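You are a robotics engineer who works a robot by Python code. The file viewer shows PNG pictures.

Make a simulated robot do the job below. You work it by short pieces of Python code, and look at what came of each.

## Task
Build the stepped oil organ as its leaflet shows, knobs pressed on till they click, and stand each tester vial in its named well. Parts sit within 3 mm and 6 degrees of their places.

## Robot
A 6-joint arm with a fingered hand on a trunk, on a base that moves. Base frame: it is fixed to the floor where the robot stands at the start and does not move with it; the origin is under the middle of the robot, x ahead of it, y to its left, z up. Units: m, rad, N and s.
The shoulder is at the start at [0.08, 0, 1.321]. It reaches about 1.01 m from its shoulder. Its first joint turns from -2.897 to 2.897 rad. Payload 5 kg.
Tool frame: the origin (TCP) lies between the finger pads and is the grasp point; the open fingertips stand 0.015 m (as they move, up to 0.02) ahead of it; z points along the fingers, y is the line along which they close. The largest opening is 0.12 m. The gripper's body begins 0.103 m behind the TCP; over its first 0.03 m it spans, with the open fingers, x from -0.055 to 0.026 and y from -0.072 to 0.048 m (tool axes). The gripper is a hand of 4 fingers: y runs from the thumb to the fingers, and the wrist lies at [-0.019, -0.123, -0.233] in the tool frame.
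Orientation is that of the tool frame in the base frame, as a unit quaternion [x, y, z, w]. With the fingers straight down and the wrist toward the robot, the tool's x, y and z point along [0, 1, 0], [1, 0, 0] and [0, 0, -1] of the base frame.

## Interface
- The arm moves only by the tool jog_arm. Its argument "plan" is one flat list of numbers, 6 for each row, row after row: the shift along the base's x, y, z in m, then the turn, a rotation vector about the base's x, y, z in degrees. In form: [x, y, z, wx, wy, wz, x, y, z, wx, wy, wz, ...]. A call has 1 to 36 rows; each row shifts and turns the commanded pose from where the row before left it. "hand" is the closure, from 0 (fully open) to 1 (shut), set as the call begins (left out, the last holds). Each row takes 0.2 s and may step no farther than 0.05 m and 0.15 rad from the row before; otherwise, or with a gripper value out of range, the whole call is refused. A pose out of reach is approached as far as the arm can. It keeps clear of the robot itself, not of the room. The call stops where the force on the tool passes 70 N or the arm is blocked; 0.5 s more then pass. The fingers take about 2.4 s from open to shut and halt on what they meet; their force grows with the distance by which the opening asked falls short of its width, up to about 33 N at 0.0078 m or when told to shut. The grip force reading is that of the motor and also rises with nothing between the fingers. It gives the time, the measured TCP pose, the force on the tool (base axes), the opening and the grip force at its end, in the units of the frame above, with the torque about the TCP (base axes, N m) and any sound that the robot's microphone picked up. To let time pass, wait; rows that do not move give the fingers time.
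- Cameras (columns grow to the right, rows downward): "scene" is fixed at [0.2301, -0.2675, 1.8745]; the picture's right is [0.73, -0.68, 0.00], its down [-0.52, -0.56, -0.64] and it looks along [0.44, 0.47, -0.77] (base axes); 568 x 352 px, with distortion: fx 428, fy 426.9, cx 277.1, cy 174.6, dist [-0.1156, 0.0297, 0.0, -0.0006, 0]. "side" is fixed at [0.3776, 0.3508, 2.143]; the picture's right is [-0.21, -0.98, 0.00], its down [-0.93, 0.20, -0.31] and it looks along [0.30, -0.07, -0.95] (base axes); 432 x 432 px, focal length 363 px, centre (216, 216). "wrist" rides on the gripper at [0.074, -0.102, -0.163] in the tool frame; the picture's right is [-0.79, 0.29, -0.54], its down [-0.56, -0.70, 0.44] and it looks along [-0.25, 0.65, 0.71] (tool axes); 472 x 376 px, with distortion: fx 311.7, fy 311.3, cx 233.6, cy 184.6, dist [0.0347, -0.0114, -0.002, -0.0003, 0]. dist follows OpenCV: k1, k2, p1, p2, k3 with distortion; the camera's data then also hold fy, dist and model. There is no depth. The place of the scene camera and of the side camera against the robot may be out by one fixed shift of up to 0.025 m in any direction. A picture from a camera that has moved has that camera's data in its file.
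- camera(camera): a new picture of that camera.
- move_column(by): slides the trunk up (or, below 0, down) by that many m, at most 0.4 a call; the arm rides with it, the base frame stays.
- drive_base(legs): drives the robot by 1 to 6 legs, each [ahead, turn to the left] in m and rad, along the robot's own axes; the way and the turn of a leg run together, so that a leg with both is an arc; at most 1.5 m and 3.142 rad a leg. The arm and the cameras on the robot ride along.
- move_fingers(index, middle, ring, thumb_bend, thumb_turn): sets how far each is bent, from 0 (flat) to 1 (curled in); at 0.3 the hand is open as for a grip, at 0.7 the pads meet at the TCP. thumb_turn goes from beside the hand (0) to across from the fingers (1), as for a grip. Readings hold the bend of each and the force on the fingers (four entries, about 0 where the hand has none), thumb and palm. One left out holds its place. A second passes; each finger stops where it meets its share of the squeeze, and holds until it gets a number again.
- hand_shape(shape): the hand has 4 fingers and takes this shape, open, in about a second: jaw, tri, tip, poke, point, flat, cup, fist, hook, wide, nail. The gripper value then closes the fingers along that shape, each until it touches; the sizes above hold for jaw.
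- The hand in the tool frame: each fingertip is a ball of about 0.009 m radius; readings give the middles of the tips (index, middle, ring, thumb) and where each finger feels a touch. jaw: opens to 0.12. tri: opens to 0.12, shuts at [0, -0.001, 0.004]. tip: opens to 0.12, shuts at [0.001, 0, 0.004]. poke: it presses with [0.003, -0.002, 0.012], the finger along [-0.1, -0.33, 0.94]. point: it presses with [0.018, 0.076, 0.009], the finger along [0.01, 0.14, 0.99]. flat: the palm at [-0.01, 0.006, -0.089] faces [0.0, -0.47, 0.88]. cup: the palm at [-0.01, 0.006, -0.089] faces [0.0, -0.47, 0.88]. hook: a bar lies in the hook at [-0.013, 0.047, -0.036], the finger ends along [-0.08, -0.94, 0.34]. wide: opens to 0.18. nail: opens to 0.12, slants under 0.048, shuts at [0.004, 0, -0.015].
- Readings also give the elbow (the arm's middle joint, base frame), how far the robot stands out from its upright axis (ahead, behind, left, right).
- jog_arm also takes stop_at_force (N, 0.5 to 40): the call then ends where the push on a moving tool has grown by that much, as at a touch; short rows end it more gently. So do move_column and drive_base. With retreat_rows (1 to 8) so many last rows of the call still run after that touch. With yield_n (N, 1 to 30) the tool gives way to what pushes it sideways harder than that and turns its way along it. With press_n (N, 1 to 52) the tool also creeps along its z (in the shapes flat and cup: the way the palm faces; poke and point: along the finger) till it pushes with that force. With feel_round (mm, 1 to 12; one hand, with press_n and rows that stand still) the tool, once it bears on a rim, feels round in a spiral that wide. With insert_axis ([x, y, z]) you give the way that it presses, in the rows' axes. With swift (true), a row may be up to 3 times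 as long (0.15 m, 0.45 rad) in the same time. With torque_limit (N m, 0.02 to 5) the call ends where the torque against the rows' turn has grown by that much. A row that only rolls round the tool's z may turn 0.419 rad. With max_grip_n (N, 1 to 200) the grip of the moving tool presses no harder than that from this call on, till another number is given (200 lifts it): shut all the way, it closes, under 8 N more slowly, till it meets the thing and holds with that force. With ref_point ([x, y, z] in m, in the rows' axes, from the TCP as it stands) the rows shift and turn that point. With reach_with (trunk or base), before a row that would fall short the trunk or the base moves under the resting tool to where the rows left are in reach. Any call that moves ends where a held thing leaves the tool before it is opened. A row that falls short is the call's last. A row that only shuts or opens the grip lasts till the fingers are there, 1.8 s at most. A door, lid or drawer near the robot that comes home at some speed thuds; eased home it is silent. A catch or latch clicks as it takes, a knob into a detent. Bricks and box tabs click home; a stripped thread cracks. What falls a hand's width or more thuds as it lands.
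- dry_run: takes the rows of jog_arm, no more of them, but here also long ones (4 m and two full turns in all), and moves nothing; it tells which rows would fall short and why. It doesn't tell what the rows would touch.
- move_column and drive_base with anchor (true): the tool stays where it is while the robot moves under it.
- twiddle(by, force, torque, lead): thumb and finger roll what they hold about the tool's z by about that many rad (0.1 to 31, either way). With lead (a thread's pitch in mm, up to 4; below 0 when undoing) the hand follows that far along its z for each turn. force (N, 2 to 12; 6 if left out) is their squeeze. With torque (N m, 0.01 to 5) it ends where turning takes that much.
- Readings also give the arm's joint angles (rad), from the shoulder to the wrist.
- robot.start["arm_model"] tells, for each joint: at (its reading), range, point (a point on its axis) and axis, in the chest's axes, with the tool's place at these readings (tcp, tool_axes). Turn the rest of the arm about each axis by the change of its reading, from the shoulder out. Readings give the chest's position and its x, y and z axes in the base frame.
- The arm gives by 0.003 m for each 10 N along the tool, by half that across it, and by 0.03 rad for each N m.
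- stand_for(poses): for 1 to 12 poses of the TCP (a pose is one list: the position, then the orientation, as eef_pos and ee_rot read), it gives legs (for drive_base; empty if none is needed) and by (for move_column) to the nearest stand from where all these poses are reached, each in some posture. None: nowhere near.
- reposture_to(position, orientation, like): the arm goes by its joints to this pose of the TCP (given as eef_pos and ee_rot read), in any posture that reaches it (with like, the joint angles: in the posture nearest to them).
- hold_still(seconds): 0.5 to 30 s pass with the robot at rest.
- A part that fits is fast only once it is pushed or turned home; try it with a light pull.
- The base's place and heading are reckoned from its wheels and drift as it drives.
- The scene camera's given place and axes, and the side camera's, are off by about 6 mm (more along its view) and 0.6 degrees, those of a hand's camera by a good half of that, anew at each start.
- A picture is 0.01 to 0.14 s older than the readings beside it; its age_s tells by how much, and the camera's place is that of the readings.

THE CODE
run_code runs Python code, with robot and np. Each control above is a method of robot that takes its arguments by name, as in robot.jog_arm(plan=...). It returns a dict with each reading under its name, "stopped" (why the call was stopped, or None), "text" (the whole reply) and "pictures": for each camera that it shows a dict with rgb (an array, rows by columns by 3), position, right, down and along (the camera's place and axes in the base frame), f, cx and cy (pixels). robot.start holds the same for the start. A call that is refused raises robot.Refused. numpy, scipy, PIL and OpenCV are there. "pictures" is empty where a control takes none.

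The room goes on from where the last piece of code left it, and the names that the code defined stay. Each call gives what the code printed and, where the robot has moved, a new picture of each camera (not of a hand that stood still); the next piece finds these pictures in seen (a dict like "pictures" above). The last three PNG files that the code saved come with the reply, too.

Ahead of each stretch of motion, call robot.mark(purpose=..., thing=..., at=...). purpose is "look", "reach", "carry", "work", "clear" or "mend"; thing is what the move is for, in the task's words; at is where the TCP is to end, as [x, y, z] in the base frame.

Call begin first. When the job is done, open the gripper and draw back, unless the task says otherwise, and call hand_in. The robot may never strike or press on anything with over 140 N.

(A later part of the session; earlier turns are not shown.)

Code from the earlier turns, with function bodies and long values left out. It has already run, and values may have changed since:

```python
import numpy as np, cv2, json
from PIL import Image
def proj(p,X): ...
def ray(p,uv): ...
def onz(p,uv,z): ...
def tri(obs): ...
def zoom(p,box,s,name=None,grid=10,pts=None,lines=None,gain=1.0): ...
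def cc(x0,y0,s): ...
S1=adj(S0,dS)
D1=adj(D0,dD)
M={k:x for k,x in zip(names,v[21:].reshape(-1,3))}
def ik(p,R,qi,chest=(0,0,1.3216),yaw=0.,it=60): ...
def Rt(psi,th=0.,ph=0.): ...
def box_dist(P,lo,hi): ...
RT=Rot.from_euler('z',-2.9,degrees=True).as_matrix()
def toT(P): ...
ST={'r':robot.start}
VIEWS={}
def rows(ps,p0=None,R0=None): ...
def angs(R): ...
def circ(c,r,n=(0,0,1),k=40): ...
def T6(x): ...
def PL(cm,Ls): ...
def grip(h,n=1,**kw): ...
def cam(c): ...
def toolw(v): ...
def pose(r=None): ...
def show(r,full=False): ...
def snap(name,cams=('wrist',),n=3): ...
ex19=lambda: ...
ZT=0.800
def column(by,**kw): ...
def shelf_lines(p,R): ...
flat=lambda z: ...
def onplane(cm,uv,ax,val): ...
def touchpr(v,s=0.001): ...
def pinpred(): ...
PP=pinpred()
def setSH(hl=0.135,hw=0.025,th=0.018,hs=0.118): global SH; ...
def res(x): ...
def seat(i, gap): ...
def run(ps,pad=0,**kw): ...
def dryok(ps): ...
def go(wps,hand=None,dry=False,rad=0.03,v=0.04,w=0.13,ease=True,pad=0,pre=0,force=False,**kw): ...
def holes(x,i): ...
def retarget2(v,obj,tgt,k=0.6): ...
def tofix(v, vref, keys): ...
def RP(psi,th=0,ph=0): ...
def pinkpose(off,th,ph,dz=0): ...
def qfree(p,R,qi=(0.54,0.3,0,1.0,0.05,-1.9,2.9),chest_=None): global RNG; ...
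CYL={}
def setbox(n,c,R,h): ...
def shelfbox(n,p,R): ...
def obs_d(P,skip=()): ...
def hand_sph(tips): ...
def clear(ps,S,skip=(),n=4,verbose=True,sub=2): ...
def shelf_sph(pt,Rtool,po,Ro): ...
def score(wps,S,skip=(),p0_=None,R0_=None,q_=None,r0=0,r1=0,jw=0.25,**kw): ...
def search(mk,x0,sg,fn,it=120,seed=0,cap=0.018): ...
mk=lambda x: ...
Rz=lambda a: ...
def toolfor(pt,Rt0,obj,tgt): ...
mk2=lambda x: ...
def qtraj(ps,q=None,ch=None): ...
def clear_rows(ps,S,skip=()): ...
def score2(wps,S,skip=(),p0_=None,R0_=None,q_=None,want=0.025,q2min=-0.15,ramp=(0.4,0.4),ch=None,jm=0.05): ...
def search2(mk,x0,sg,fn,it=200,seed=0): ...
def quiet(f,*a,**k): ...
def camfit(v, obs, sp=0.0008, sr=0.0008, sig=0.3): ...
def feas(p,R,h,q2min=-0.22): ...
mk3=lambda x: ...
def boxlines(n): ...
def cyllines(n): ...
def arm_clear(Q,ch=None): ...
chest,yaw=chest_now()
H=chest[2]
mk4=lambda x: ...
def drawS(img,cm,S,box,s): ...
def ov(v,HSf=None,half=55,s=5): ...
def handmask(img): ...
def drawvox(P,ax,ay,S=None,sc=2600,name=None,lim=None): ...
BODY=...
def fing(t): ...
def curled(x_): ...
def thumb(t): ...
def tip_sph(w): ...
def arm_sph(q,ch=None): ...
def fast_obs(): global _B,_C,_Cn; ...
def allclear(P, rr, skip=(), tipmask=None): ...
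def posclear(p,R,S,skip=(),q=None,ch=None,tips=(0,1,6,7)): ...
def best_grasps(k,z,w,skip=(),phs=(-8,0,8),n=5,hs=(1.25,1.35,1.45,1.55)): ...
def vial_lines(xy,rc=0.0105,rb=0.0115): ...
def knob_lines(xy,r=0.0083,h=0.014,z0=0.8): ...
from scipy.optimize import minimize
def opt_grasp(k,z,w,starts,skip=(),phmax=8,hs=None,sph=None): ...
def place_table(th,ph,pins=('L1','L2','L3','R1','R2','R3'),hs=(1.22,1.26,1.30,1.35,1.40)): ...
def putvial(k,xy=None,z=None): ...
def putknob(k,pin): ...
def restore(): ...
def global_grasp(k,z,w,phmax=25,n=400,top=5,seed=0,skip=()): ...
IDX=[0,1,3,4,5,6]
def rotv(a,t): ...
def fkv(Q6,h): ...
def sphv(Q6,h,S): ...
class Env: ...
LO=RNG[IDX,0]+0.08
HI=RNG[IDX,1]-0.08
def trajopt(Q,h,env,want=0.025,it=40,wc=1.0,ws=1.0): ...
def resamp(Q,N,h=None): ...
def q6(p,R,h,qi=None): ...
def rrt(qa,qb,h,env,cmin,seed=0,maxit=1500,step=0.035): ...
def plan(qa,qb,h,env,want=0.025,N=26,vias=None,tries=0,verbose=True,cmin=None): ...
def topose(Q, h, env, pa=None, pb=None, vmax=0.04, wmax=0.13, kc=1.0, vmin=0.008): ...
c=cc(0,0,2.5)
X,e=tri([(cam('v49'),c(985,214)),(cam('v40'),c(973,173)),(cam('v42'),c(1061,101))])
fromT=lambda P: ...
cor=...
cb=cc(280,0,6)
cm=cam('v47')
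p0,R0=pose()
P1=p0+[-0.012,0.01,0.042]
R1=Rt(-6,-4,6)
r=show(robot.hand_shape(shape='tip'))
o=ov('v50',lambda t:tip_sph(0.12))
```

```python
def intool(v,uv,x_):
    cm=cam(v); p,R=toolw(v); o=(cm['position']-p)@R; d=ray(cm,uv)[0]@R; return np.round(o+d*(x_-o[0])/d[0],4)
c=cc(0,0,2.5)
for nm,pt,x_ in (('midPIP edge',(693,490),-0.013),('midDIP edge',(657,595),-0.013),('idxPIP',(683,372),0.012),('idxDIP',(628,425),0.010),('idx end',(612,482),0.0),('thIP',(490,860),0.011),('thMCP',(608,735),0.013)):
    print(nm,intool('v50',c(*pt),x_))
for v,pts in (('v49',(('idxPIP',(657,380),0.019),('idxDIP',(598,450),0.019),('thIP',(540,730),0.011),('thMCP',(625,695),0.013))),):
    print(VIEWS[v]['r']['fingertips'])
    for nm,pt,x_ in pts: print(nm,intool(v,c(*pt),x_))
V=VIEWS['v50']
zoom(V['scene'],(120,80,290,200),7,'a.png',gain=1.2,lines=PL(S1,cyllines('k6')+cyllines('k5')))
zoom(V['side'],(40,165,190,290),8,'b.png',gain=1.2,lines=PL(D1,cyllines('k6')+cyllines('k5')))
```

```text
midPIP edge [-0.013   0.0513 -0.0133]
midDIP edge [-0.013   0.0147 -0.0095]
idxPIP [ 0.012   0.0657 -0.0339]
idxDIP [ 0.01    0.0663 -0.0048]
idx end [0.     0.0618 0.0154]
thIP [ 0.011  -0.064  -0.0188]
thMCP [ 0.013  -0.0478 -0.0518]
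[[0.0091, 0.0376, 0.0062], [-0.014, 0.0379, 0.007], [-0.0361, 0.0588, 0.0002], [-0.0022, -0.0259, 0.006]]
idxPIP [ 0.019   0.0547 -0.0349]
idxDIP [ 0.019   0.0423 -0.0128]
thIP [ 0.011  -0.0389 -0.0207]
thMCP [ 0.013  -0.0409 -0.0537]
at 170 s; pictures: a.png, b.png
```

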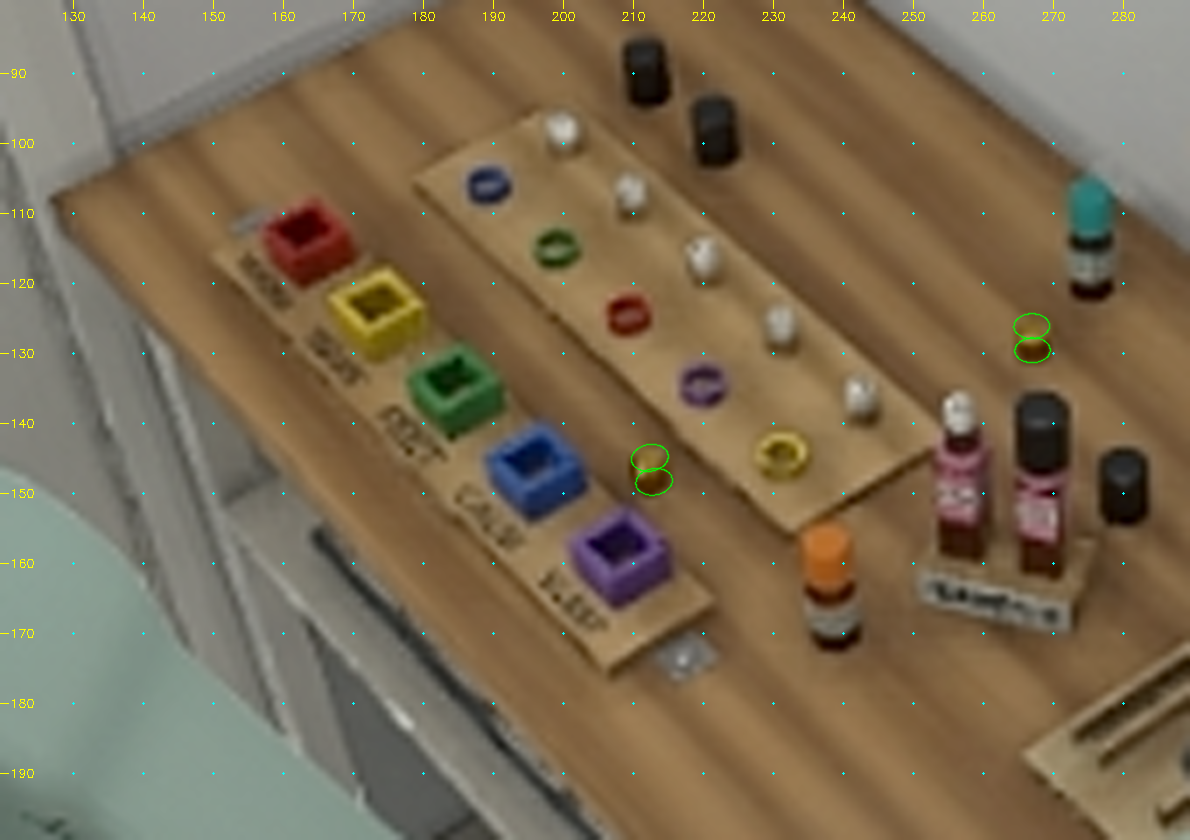

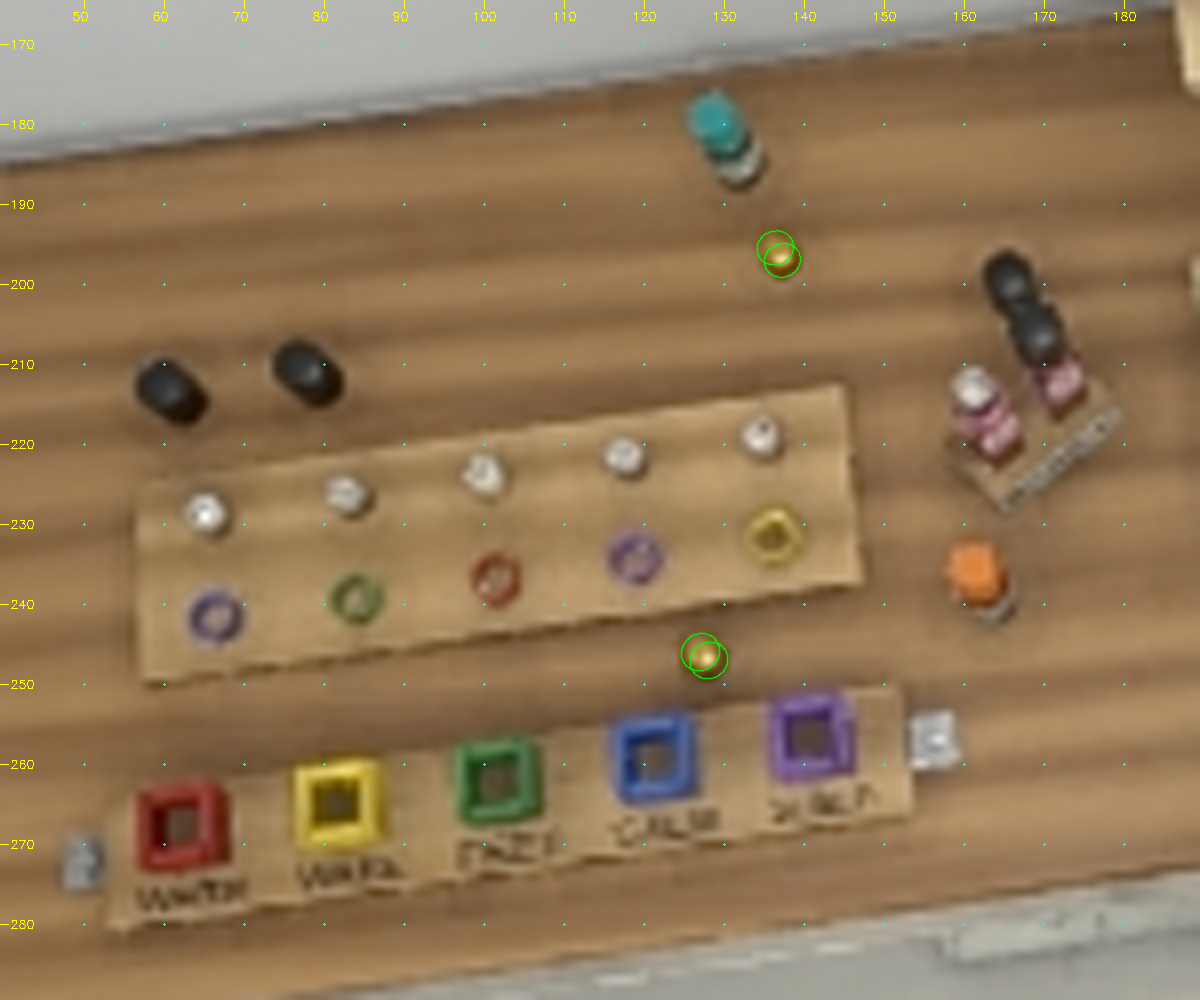

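```python
for n,s,d in [('soP',(208,156.3),(140.7,256.5)),('soB',(196,144.8),(121.3,259)),('soR',(163.5,112.3),(62.5,267.7)),('sp1',(222,165.5),(152,250.5)),('sp2',(206.5,174.5),(153.5,266)),('ins1',(242.5,135),(134.5,219)),('ins2',(231,125),(117.3,221.5)),('ringY',(231,144.3),(136.3,231.5)),('ringP',(220,134.3),(119,234.3)),('tray3',(178.5,105),(57.5,249.7))]:
    X,e=tri([(S1,np.array(s)),(D1,np.array(d))]); print(n,X,np.round(e,1).ravel()); M[n]=X
d=M['soR']-M['soP']; Rs_=Rz(np.degrees(np.arctan2(d[1],d[0]))-90); c_=(M['soR']+M['soP'])/2
setbox('sockets',[c_[0],c_[1],0.817],Rs_,[0.021,0.178,0.017]); setbox('strip',np.r_[(c_+Rs_@np.array([-0.011,0,0]))[:2],0.805],Rs_,[0.034,0.2,0.006])
d=M['tray3']-M['tray2']; Rs_=Rz(np.degrees(np.arctan2(d[1],d[0]))-90); c_=(M['tray3']+M['tray'])/2
setbox('tray',[c_[0],c_[1],0.804],Rs_,[0.053,0.183,0.005])
for k in ('ins1','ins2'): CYL[k]=[M[k][0],M[k][1],0.01,0.80,0.835]
for k in ('ringY','ringP'): CYL[k]=[M[k][0],M[k][1],0.014,0.80,0.82]
def env_d(P):
    T=toT(P)
    d1=box_dist(T,np.array([0.817,-0.090,1.117]),np.array([1.03,0.391,1.136]))
    lx=0.822+np.maximum(T[...,2]-1.135,0)*0.5
    d2=np.linalg.norm(np.stack([np.maximum(lx-T[...,0],0)*0.89,np.maximum(np.maximum(-0.07-T[...,1],T[...,1]-0.37),0),np.maximum(1.13-T[...,2],0)],-1),axis=-1)
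    return np.minimum(d1,d2),1.02-T[...,0],box_dist(T,np.array([0.584,-0.17,0]),np.array([1.1,1.1,ZT]))
def fing(t):
    t=np.array(t); kn=np.array([0.004,0.0547+(t[1]-0.0376)*0.42,-0.036]); dip=np.array([0.002,t[1]+0.007-max(t[1]-0.04,0)*0.25,-0.012]); m=np.array([0.007,0.036,-0.08])
    return [np.r_[t,0.0105],np.r_[(t+dip)/2,0.0105],np.r_[dip,0.0115],np.r_[(dip+kn)/2,0.011],np.r_[kn,0.012],np.r_[(kn+m)/2,0.013]]
def curled(x_):
    dz=-0.008 if x_<-0.02 else 0
    return [np.r_[x_,0.039,-0.030+dz,0.012],np.r_[x_,0.024,-0.028+dz,0.0115],np.r_[x_,0.009,-0.029+dz,0.012],np.r_[x_,-0.004,-0.049+dz,0.011],np.r_[x_,0.037,-0.056,0.013]]
def tip_sph(w): return np.array(fing([0.001,w/2+0.009,0.004])+thumb([0.001,-w/2-0.009,0.004])+curled(-0.014)+curled(-0.035)+BODY)
CYL0={k:list(v) for k,v in CYL.items()}; fast_obs()
Ls=boxlines('sockets')+boxlines('tray')+boxlines('strip')
zoom(V['scene'],(120,80,290,200),6,'a.png',gain=1.2,lines=PL(S1,Ls))
PINCH=np.array([0.001,0,0.004])
def at(P,R): return np.array(P)-R@PINCH,R
OWN={'1':'brown','2':'pink','3':'yelsh'}
def pair_opt(Pk,Pp,envk,envp,starts,h=None,phmax=6,liftk=0.012,liftp=0.02,hp=None,show_=4,pref=None):
    # same lean at the pick and at the place; the turn about the upright is free
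    out=[]
    for s in starts:
        st={}
        def one(key,P,R,env,hh,lift):
            Qs=[];pen=0
            for dz in (0,lift):
                p,_=at(P+[0,0,dz],R)
                if key not in st: st[key]=feas(p,R,hh)[1]
                q,e=ik(p,R,st[key],np.r_[chest[:2],hh],yaw,it=12); q=q[IDX]; Qs.append(q)
                pen+=e*3000+(np.maximum(LO-q,0)+np.maximum(q-HI,0)).sum()*200+max(0.35-abs(q[4]),0)*100
            st[key+'Q']=np.array(Qs); return env.D(np.array(Qs),hh)[0].min()*1000-pen
        def f(x):
            ph=np.clip(x[2],-phmax,phmax); hh=np.clip(x[4]/200,1.15,1.56) if h is None else h
            a=one('k',Pk,Rt(x[0],x[1],ph),envk,hh,liftk); b=one('p',Pp,Rt(x[3],x[1],ph),envp,hp or hh,liftp); st['r']=(a,b,ph,hh)
            a,b=min(a,25),min(b,25)
            return -(min(a,b)+0.15*max(a,b))+0.05*abs(ph)+0.005*abs(x[0]-x[3])+0.02*abs(x[2]-ph)+(pref(x) if pref else 0)
        x0=np.array(list(s[:4])+[200.*(s[4] if len(s)>4 else 1.3)]); r=minimize(f,x0,method='Nelder-Mead',options=dict(maxfev=220,initial_simplex=np.r_[[x0],x0+np.diag([8,7,4,8,8.])])); f(r.x)
        a,b,ph,hh=st['r']; out.append((round(-r.fun,1),[round(float(v),1) for v in (r.x[0],r.x[1],ph,r.x[3])],round(float(hh),3),round(a,1),round(b,1),envk.rep(st['kQ'],hh,2),envp.rep(st['pQ'],hp or hh,2)))
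    out.sort(key=lambda t:-t[0]); [print('  ',t) for t in out[:show_]]; return out
ZK=0.814
def knob_envs(k,pin,w=0.028):
    S=tip_sph(w)
    return Env(S,skip=(k,),bias=[('table',[0,1,2,6,7],0.02)]),Env(S,skip=(k,),bias=[(('pin'+pin,OWN[pin[1]],'side'+pin),[0,1,2,6,7,8],0.02)])
for k,pin in (('k6','L1'),('k5','L2')):
    ek,ep=knob_envs(k,pin); print(k,pin)
    pair_opt(np.r_[M[k][:2],ZK],PP[pin]+[0,0,0.0035],ek,ep,[(-85,20,0,-90),(-60,15,0,-80)],h=H)
```

```text
soP [0.6912 0.5718 0.839 ] [-0.4  0.2  0.1 -0.4]
soB [0.6963 0.6433 0.8359] [-0.1  0.1  0.  -0.1]
soR [0.7078 0.8557 0.8364] [-0.2  0.1  0.  -0.2]
sp1 [0.713  0.532  0.8087] [-0.4  0.2  0.1 -0.4]
sp2 [0.6526 0.5351 0.811 ] [-0.2  0.1  0.  -0.2]
ins1 [0.8423 0.5769 0.827 ] [-0.2  0.1  0.  -0.2]
ins2 [0.8456 0.6422 0.827 ] [-0.2  0.1  0.  -0.2]
ringY [0.7939 0.5792 0.8157] [ 0.2 -0.1 -0.   0.2]
ringP [0.7979 0.6453 0.8128] [ 0. -0. -0.  0.]
tray3 [0.7861 0.8804 0.8078] [ 0.1 -0.1 -0.   0.1]
k6 L1
   (np.float64(1.9), [-69.9, 14.2, 0.5, -92.5], 1.352, np.float64(-1.4), np.float64(22.6), [(-1.4, 'sockets', 0, 8), (4.2, 'tray', 0, 0)], [(22.6, 'sideL2', 0, 0), (22.7, 'pink', 1, 0)])
   (np.float64(1.9), [-69.8, 13.9, 0.0, -92.6], 1.352, np.float64(-1.4), np.float64(22.6), [(-1.4, 'sockets', 0, 8), (4.1, 'tray', 0, 0)], [(22.6, 'sideL2', 0, 0), (22.7, 'pink', 1, 0)])
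k5 L2
   (np.float64(25.5), [-79.7, 11.6, -3.0, -92.8], 1.352, np.float64(22.3), np.float64(22.4), [(22.3, 'table', 0, 8), (35.6, 'tray', 0, 19)], [(22.4, 'pink', 0, 0), (22.4, 'sideL3', 0, 0)])
   (np.float64(25.4), [-65.8, 11.5, -3.0, -92.8], 1.352, np.float64(22.3), np.float64(22.3), [(22.3, 'table', 0, 8), (33.1, 'tealb', 0, 0)], [(22.4, 'pink', 0, 0), (22.4, 'sideL3', 0, 0)])
at 170 s; pictures: a.png
```

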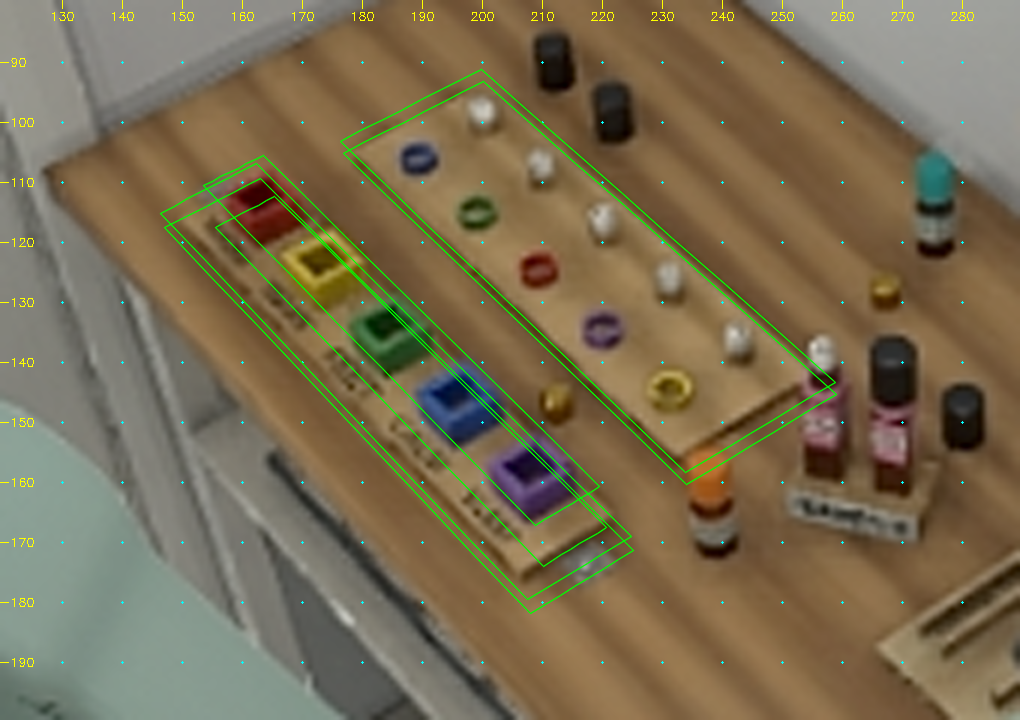

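```python
d=M['tray3']-M['tray2']; Rs_=Rz(np.degrees(np.arctan2(d[1],d[0]))-90); c_=(M['tray3']+M['tray'])/2
setbox('tray',[c_[0],c_[1],0.804],Rs_,[0.050,0.176,0.005]); fast_obs()
for k,pin,st in (('k6','L3',[(86,-15,0,10),(80,-5,0,0),(70,-20,0,30)]),('k6','L1',[(86,0,0,-75)]),('k5','L1',[(-60,12,0,-90)])):
    ek,ep=knob_envs(k,pin); print(k,pin)
    pair_opt(np.r_[M[k][:2],ZK],PP[pin]+[0,0,0.0035],ek,ep,st,h=H)
```

```text
k6 L3
   (np.float64(18.6), [85.7, -0.2, 0.4, -7.2], 1.352, np.float64(15.7), np.float64(22.6), [(15.7, 'tray', 0, 0), (16.4, 'sockets', 0, 8)], [(22.6, 'yelsh', 0, 6), (22.6, 'leaflet', 1, 30)])
   (np.float64(18.6), [85.8, -0.8, 0.2, -3.7], 1.352, np.float64(15.7), np.float64(22.6), [(15.7, 'tray', 0, 0), (16.2, 'sockets', 0, 8)], [(22.6, 'yelsh', 0, 6), (22.7, 'leaflet', 1, 30)])
   (np.float64(18.6), [85.8, 6.8, 0.5, 4.8], 1.352, np.float64(15.7), np.float64(22.5), [(15.7, 'tray', 0, 6), (16.8, 'strip', 0, 6)], [(22.5, 'leaflet', 1, 30), (22.5, 'yelsh', 0, 6)])
k6 L1
   (np.float64(18.1), [85.8, 11.1, 2.3, -92.3], 1.352, np.float64(15.7), np.float64(22.5), [(15.7, 'tray', 0, 6), (15.7, 'ringP', 0, 18)], [(22.5, 'sideL2', 0, 6), (22.7, 'pink', 1, 0)])
k5 L1
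   (np.float64(25.7), [-92.1, 6.5, -2.6, -93.1], 1.352, np.float64(22.4), np.float64(22.5), [(22.4, 'table', 0, 0), (31.3, 'tealb', 1, 6)], [(22.5, 'sideL2', 0, 6), (22.5, 'brown', 0, 0)])
at 170 s; pictures: none, as the robot has not moved
```

```python
def qnow(): return q6(*pose(),H,np.array(ST['r']['joint angles'])[IDX])
def ready(ps,env,h=None):
    Q,e=qtraj(ps); Q6=resamp(np.r_[[qnow()],Q[:,IDX]],4*len(ps)); ok=all(robot.dry_run(plan=rows(ps[::2]+[ps[-1]] if len(ps)>36 else ps))['text'].startswith('every row') for _ in (0,))
    print('rows',len(ps),'ik %.4f'%e.max(),'dry',ok,env.rep(Q6,h or H,4))
    if not ok: print(robot.dry_run(plan=rows(ps[::2]+[ps[-1]] if len(ps)>36 else ps))['text'][:400])
    return ok and e.max()<1e-3
def trace(ps,env,k=3):
    Q,_=qtraj(ps); d=env.D(Q[:,IDX],H)[0].min((0,2))
    for i in list(range(0,len(ps)-1,k))+[len(ps)-1]: print('  ',i,np.round(ps[i][0],3),angs(ps[i][1]),round(d[i]*1000))
Rk=Rt(85.7,0,0); pk,_=at(np.r_[M['k6'][:2],ZK+0.018],Rk)
ek,ep=knob_envs('k6','L3',0.03)
Q=plan(qnow(),q6(pk,Rk,H),H,ek,want=0.03)
ps=topose(Q,H,ek,pose(),(pk,Rk),kc=1.3); ok=ready(ps,ek); trace(ps,ek)
ew=Env(tip_sph(0.115)); print(ew.rep(qtraj(ps[:8])[0][:,IDX],H))
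```

```text
init 2 cost 0.1064 min 18.6
   [(18.6, 'sockets', 99, 7), (23.7, 'strip', 99, 6), (23.9, 'tray', 99, 6), (27.7, 'sw', 60, 0), (27.8, 'pinL3', 11, 0)]
rows 20 ik 0.0000 dry True [(18.7, 'sockets', 79, 7), (23.7, 'strip', 79, 6), (23.8, 'tray', 79, 6), (26.9, 'sw', 48, 0)]
   0 [0.742 0.031 1.002] [-3.31 -3.03  6.27] 31
   3 [0.752 0.129 1.003] [11.06  1.41  7.95] 29
   6 [0.758 0.231 0.99 ] [26.74  4.75  9.13] 29
   9 [0.764 0.338 0.975] [44.06  6.15 11.06] 37
   12 [0.763 0.447 0.953] [62.23  5.35 11.35] 29
   15 [0.764 0.54  0.904] [75.68  1.99  7.17] 29
   18 [0.751 0.612 0.844] [84.7  -0.06  0.83] 24
   19 [0.746 0.62  0.836] [85.7 -0.  -0. ] 19
[(28.6, 'leaflet', 4, 22), (44.6, 'yelsh', 0, 0), (53.8, 'pinL2', 4, 6), (54.5, 'pinL3', 3, 14), (56.9, 'sideL3', 4, 6)]
at 172 s; pictures: scene, wrist, side
```

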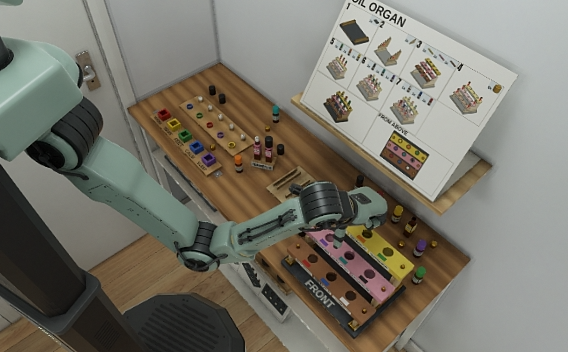

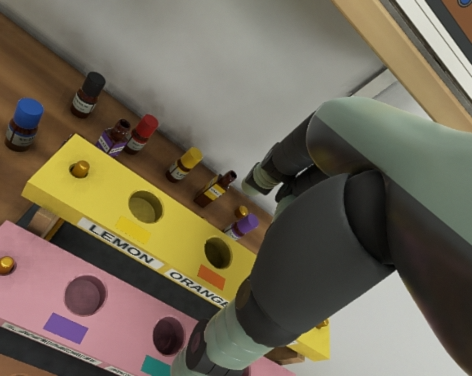

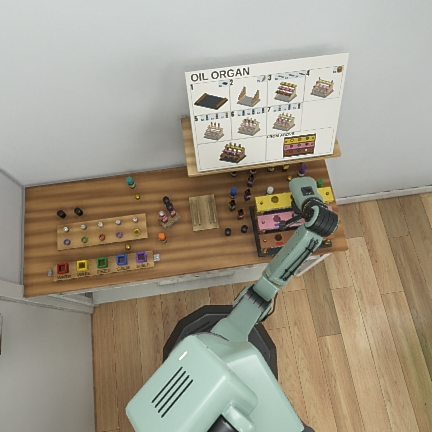

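```python
robot.mark(purpose='reach',thing='brass knob',at=[float(v) for v in pk-[0,0,0.018]])
r=run(ps,pad=1,hand=0.75); print(r['fingertips'],r['bend'])
def tipsW(v):
    p,R=toolw(v); return [p+R@np.array(t) for t in VIEWS[v]['r']['fingertips']]
def kl(P,R=np.eye(3)):
    # outline of a knob whose underside centre is P
    n=R[:,2]; return [circ(P,0.009,n,28),circ(P+n*0.0135,0.009,n,28),circ(P+n*0.017,0.0063,n,24)]
snap('v51',('wrist','scene','side'))
cm=cam('v51'); t=tipsW('v51')
zoom(VIEWS['v51']['wrist'],(0,0,472,376),2.5,'c.png',grid=0,pts=proj(cm,[M[k] for k in ('ringY','ringP','ins1','ins2','soP','soB')]))
zoom(VIEWS['v51']['wrist'],(150,200,290,330),9,'a.png',gain=1.3,lines=PL(cm,kl(np.r_[M['k6'][:2],0.8])),pts=proj(cm,[t[0],t[3]]))
```

```text
t 176.6 stop: None p [0.7487 0.6223 0.8352] ang [85.83 -0.29 -0.37] F [-0.4, 1.4, 0.6] T [0.02, 0.01, 0.01] w 0.0265 gf 0.1
    meas-cmd [ 2.5  2.  -0.8] [-0.39 -0.26  0.13]
[[0.0009, 0.0237, 0.0053], [-0.0115, -0.0043, -0.055], [-0.0335, -0.0078, -0.0647], [-0.0001, -0.0252, 0.0043]] [0.59, 0.93, 0.95, 0.61, 1.0]
at 177 s; pictures: scene, wrist, side, c.png, a.png
```

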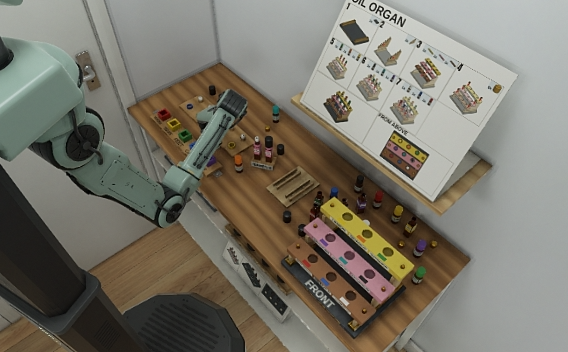

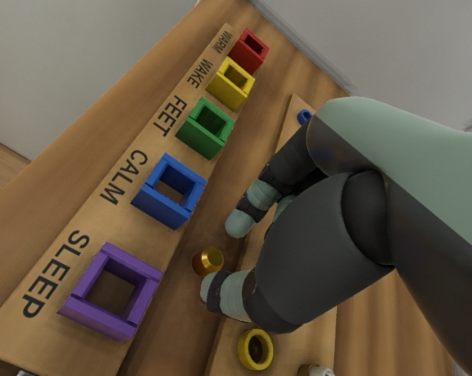

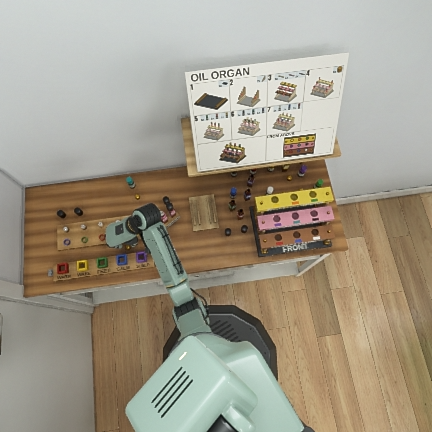

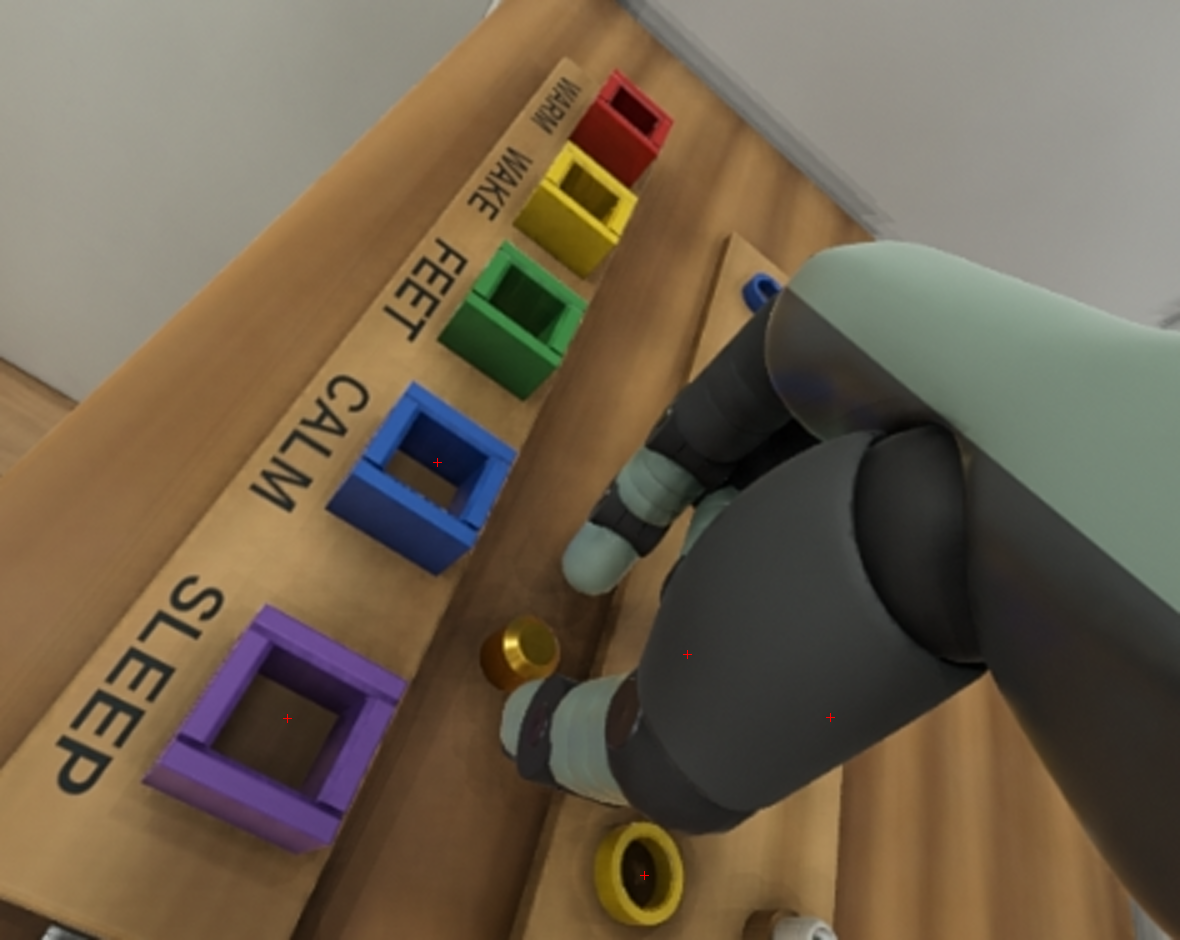

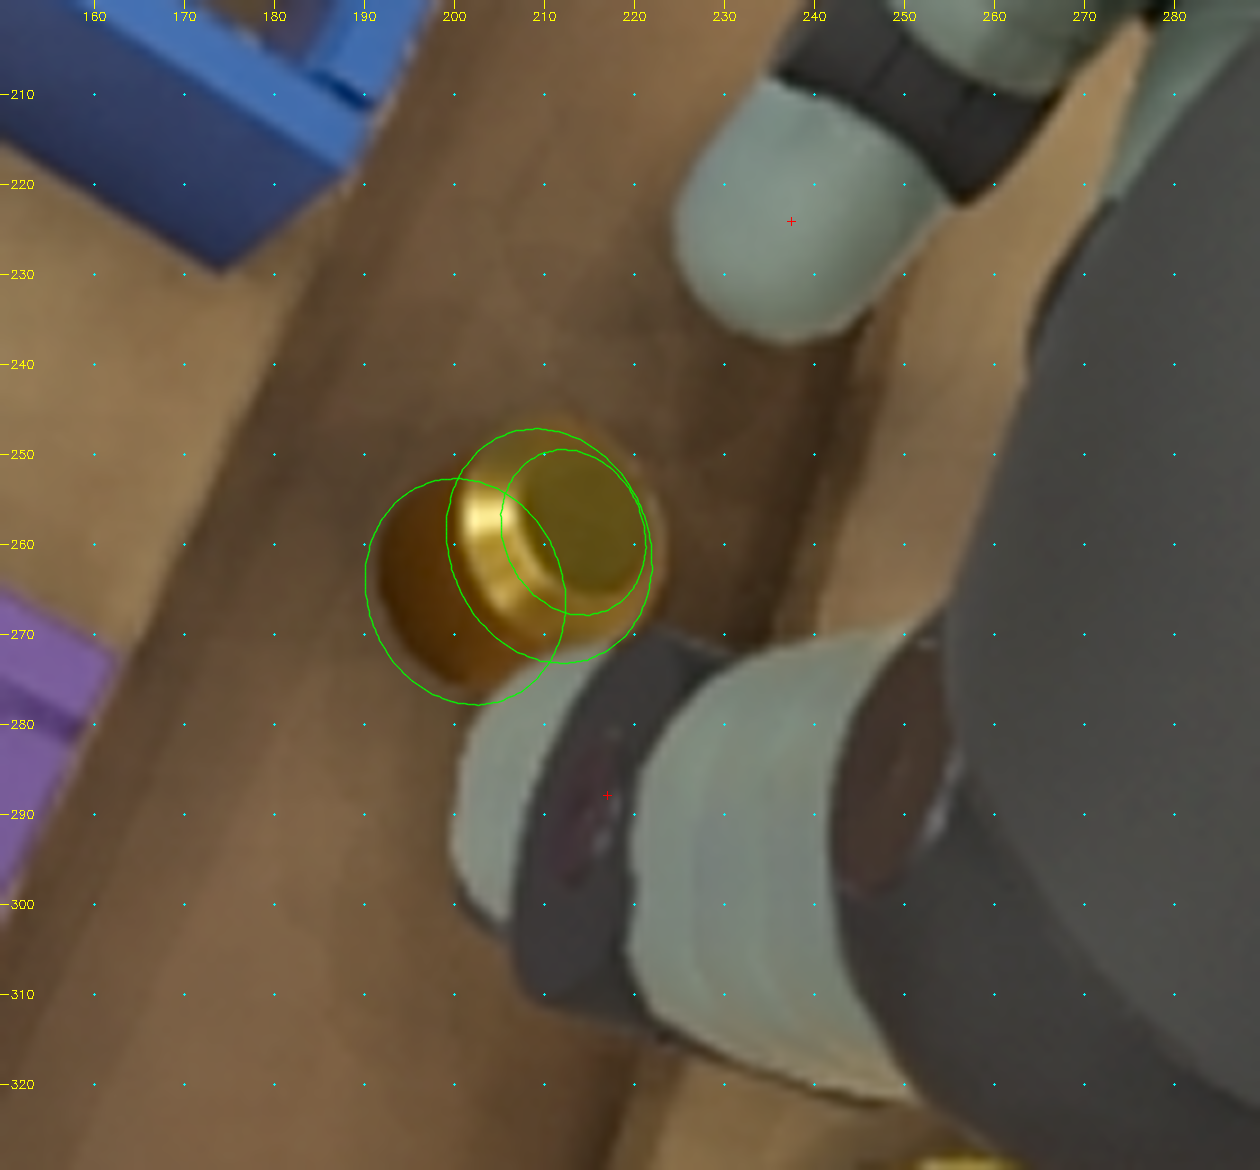

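```python
PINCH=np.array([0.0005,-0.0003,0.004])
K=onz(cm,cc(150,200,9)(584,519),0.817); K=np.array(K).ravel(); print(K,M['k6'])
pw,Rw=toolw('v51'); p,R=pose()
e=np.r_[K[:2],ZK]-(pw+Rw@PINCH); print('needed',e*1000)
pg=p+e
r=go([(pg+[0,0,0.011],R,0.004),(pg,R)],v=0.007,stop_at_force=3); print(r['finger forces'])
r=grip(1.0,n=1,max_grip_n=20)
snap('v52')
cm=cam('v52'); t=tipsW('v52')
zoom(VIEWS['v52']['wrist'],(160,190,290,320),9,'a.png',gain=1.3,lines=PL(cm,kl(np.r_[K[:2],0.8])),pts=proj(cm,[t[0],t[3]]))
```

```text
[0.7457 0.6216 0.817 ] [0.7452 0.6203 0.8073]
needed [ -2.5233  -0.4103 -17.2099]
rows 4 ikerr 0.0000 maxdq 0.01 limit margin 0.28 min|q6| 1.70 leaflet 0.120 wall 0.236 arm-table 0.124 q [ 0.11  0.22  0.    1.72  0.62 -1.7  -1.12]
t 177.8 stop: None p [0.7445 0.62   0.8186] ang [85.75 -0.14 -0.31] F [-0.5, 0.3, 0.1] T [-0.04, -0.02, 0.01] w 0.0265 gf 0.0
    meas-cmd [ 0.8  0.2 -0.2] [-0.32 -0.12  0.04]
[0.0, 0.0, 0.0, 0.1, 0.0, 0.0]
t 179.3 stop: None p [0.7444 0.62   0.8186] ang [85.74 -0.14 -0.32] F [0.5, 0.0, -0.3] T [0.0, -0.02, -0.01] w 0.0117 gf 8.7
    mean force : [-0.01, 0.04, 0.14]
    touch : [[0.0006, 0.0079, 0.0054], None, None, [-0.0028, -0.009, 0.0022]]
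   ff [15.1, 0.1, 0.0, 0.0, 14.6, 0.0] tips [[0.0043, 0.0128, 0.0055], [-0.0112, -0.0046, -0.0646], [-0.0327, -0.0072, -0.0733], [-0.0029, -0.0155, 0.0026]]
at 179 s; pictures: scene, wrist, side, a.png
```

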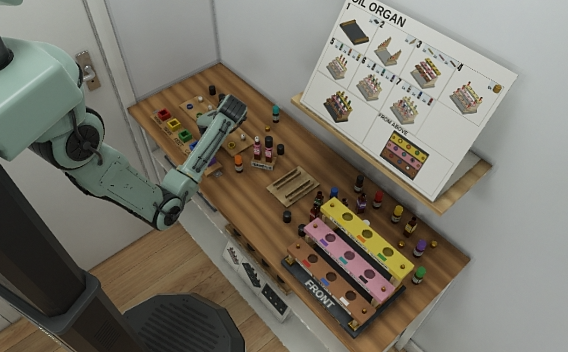

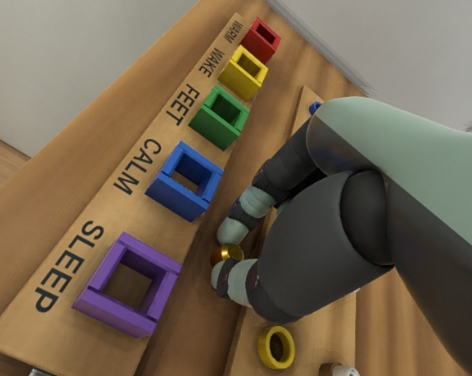

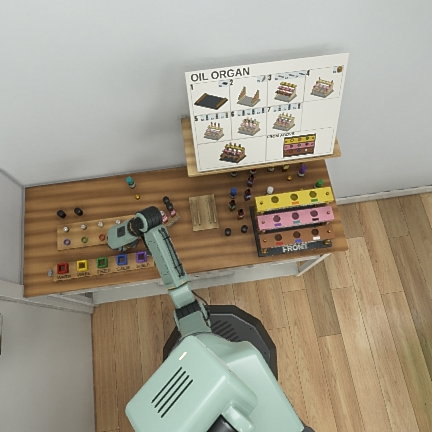

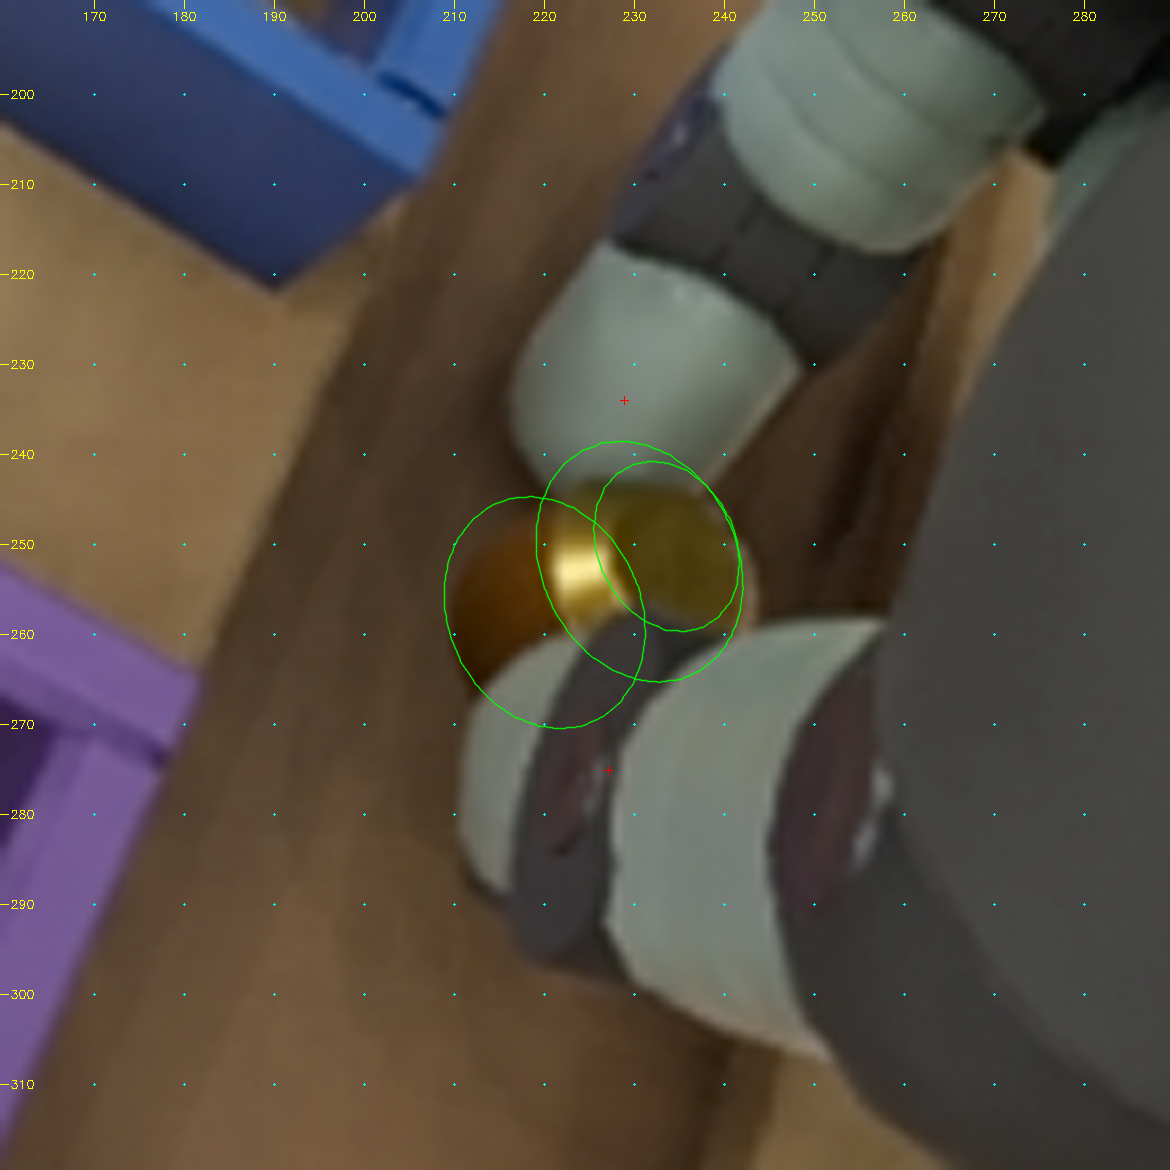

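```python
rr=robot.camera(camera='wrist'); print([k for k in rr])
def heldknob(w=0.014): return np.r_[tip_sph(w),[np.r_[0.0005,0,0.009,0.011]]]
Sk=heldknob(); jk=len(Sk)-1
p,R=pose()
Rp=Rt(0,0,0); pp,_=at(PP['L3']+[0,0,0.014+0.012],Rp)
ec=Env(Sk,skip=('k6',),bias=[(('pinL3','yelsh'),[0,1,6,7,jk],0.012)])
p1=p+[0,0,0.022]
robot.mark(purpose='carry',thing='brass knob',at=[float(v) for v in pp-[0,0,0.022]])
Q=plan(q6(p1,R,H,qnow()),q6(pp,Rp,H),H,ec,want=0.032)
ps=[(p+[0,0,0.004],R),(p+[0,0,0.012],R),(p1,R)]+topose(Q,H,ec,(p1,R),(pp,Rp),kc=1.3); ok=ready(ps,ec); trace(ps,ec)
if ok:
    r=run(ps[:3]); print(r['finger forces'],r['fingertips'])
    snap('v53')
    zoom(VIEWS['v53']['wrist'],(160,190,290,320),9,'a.png',gain=1.3)
```

```text
['stopped', 'text', 'taken', 'pictures']
   init 2 cost 0.3674 min 16.4
   [(16.4, 'sockets', 0, 6), (19.2, 'leaflet', 99, 22), (20.2, 'pinL3', 98, 40), (20.8, 'table', 0, 40), (22.3, 'strip', 0, 40)]
rows 20 ik 0.0000 dry True [(-1.2, 'table', 0, 40), (14.1, 'sockets', 0, 8), (14.6, 'strip', 0, 6), (17.0, 'tray', 0, 40)]
   0 [0.744 0.62  0.823] [85.7  0.   0. ] 3
   3 [0.75  0.613 0.849] [84.49 -0.15  0.56] 24
   6 [0.769 0.544 0.908] [71.58  4.51  5.97] 39
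   9 [0.757 0.446 0.953] [52.5  13.77  8.44] 32
   12 [0.758 0.333 0.963] [30.13 14.64  5.37] 54
   15 [0.754 0.217 0.976] [10.92  9.83  1.75] 45
   18 [0.761 0.128 0.993] [1.01 1.51 0.01] 21
   19 [0.764 0.116 0.996] [ 0.  0. -0.] 19
t 180.4 stop: None p [0.7453 0.621  0.8405] ang [85.7  -0.33 -0.29] F [-0.6, 0.1, -0.4] T [0.01, 0.02, 0.02] w 0.0104 gf 12.4
    touch : [[0.0018, 0.0082, 0.0046], None, None, [-0.0001, -0.0092, 0.0046]]
    meas-cmd [ 1.7  1.2 -0.3] [-0.31 -0.31 -0.  ]
[10.5, 0.0, 0.0, 0.1, 10.6, 0.0] [[0.0021, 0.0146, 0.0046], [-0.0106, -0.0024, -0.0691], [-0.0327, -0.0047, -0.0778], [0.0009, -0.0169, 0.004]]
at 180 s; pictures: scene, wrist, side, a.png
```

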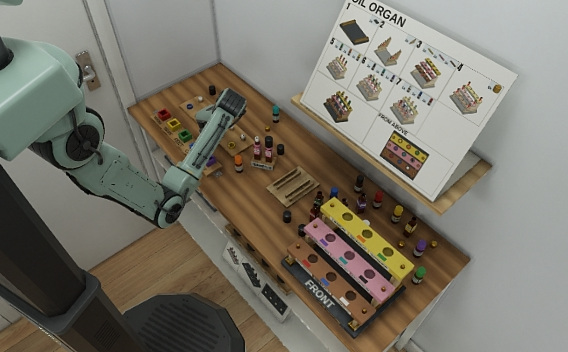

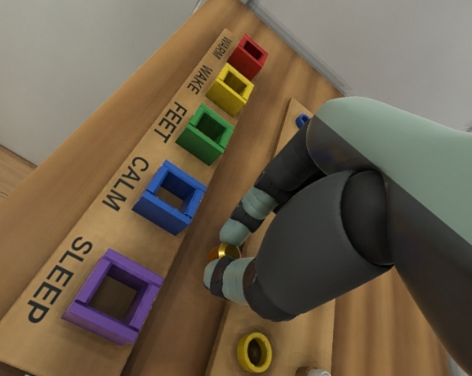

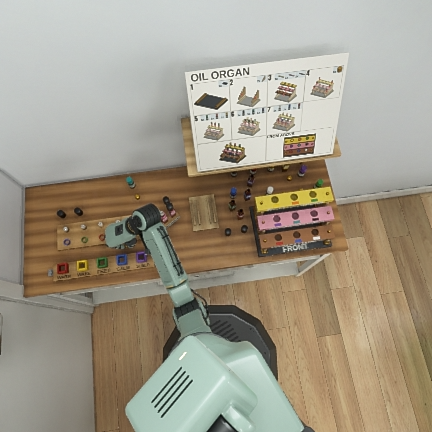

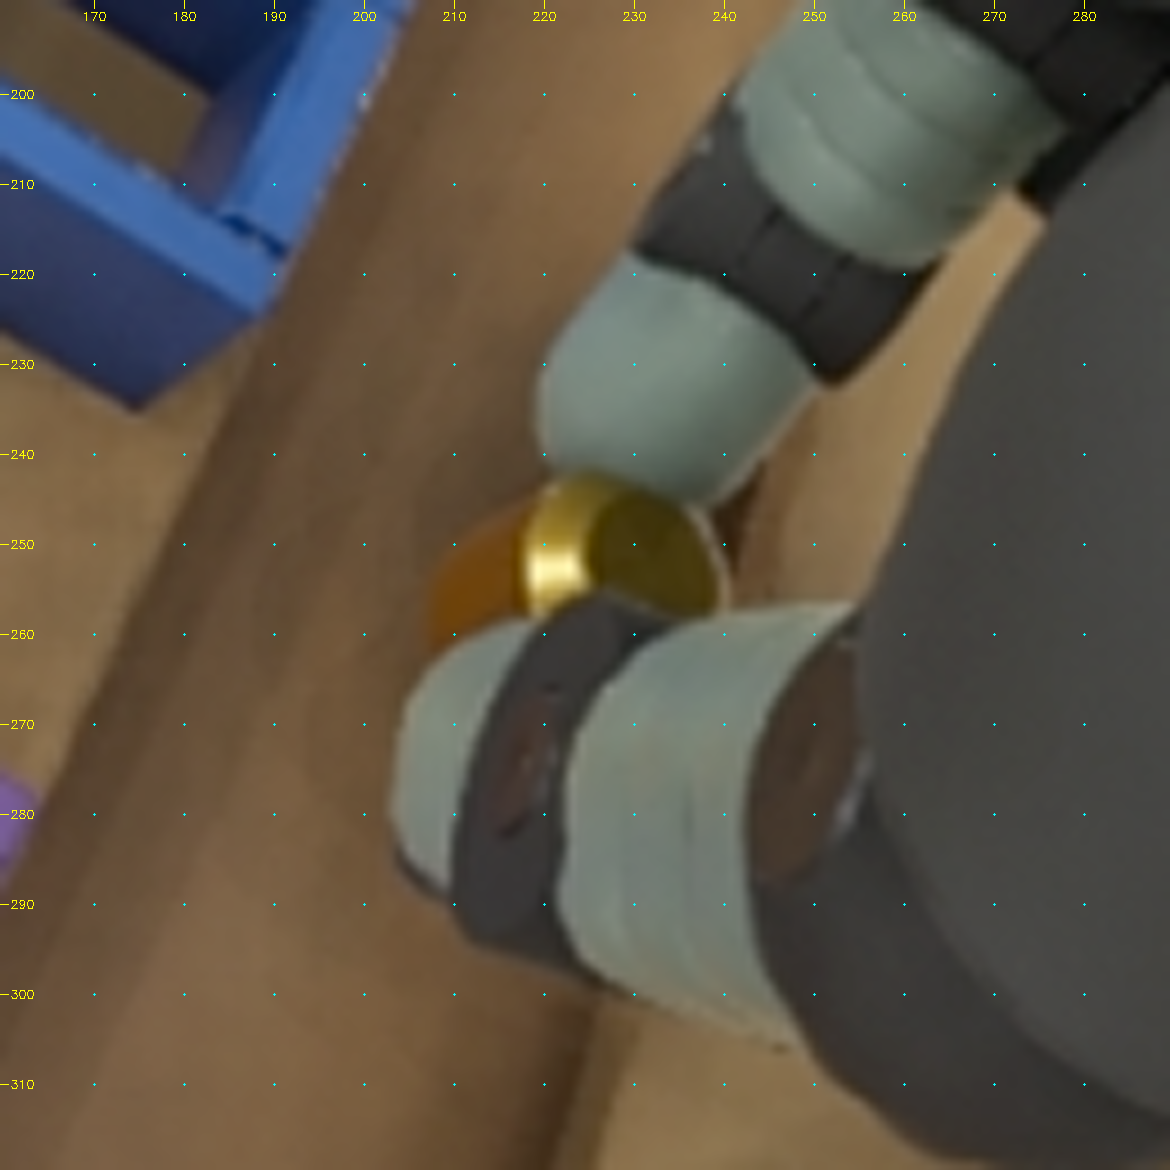

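```python
ps=topose(Q,H,ec,pose(),(pp,Rp),kc=1.3); ok=ready(ps,ec)
assert ok
r=run(ps,pad=1); print(r['finger forces'],r['fingertips'])
snap('v54',('wrist','scene','side'))
cm=cam('v54'); t=tipsW('v54')
def pinl(k): return [circ(PP[k]+[0,0,-0.0105],0.0035,k=16),circ(PP[k]+[0,0,-0.0015],0.0035,k=16),circ(PP[k]+[0,0,-0.0105],0.0058,k=20)]
zoom(VIEWS['v54']['wrist'],(0,0,472,376),2.5,'c.png',grid=0,pts=proj(cm,[M[k] for k in ('blue','black','red','sqG','sqB','sqP','sqR','L2')]))
zoom(VIEWS['v54']['wrist'],(160,190,290,320),9,'a.png',gain=1.3,lines=PL(cm,pinl('L3')),pts=proj(cm,[t[0],t[3]]))
```

```text
rows 17 ik 0.0000 dry True [(16.4, 'sockets', 0, 6), (19.1, 'leaflet', 67, 22), (20.2, 'pinL3', 66, 40), (20.8, 'table', 0, 40)]
t 183.8 stop: stopped in row 15: the held thing left the tool; the commanded pose is now the measured one p [0.7561 0.2163 0.9776] ang [10.67  9.6   1.76] F [-0.3, 0.8, 0.8] T [-0.04, 0.01, -0.02] w 0.0002 gf 7.9
    meas-cmd [0. 0. 0.] [0. 0. 0.]
[0.0, 0.0, 0.0, 0.0, 0.0, 0.0] [[0.0018, 0.0084, 0.0065], [-0.0115, -0.004, -0.056], [-0.0332, -0.0081, -0.0654], [0.0007, -0.0108, 0.0046]]
at 184 s; pictures: scene, wrist, side, c.png, a.png
```

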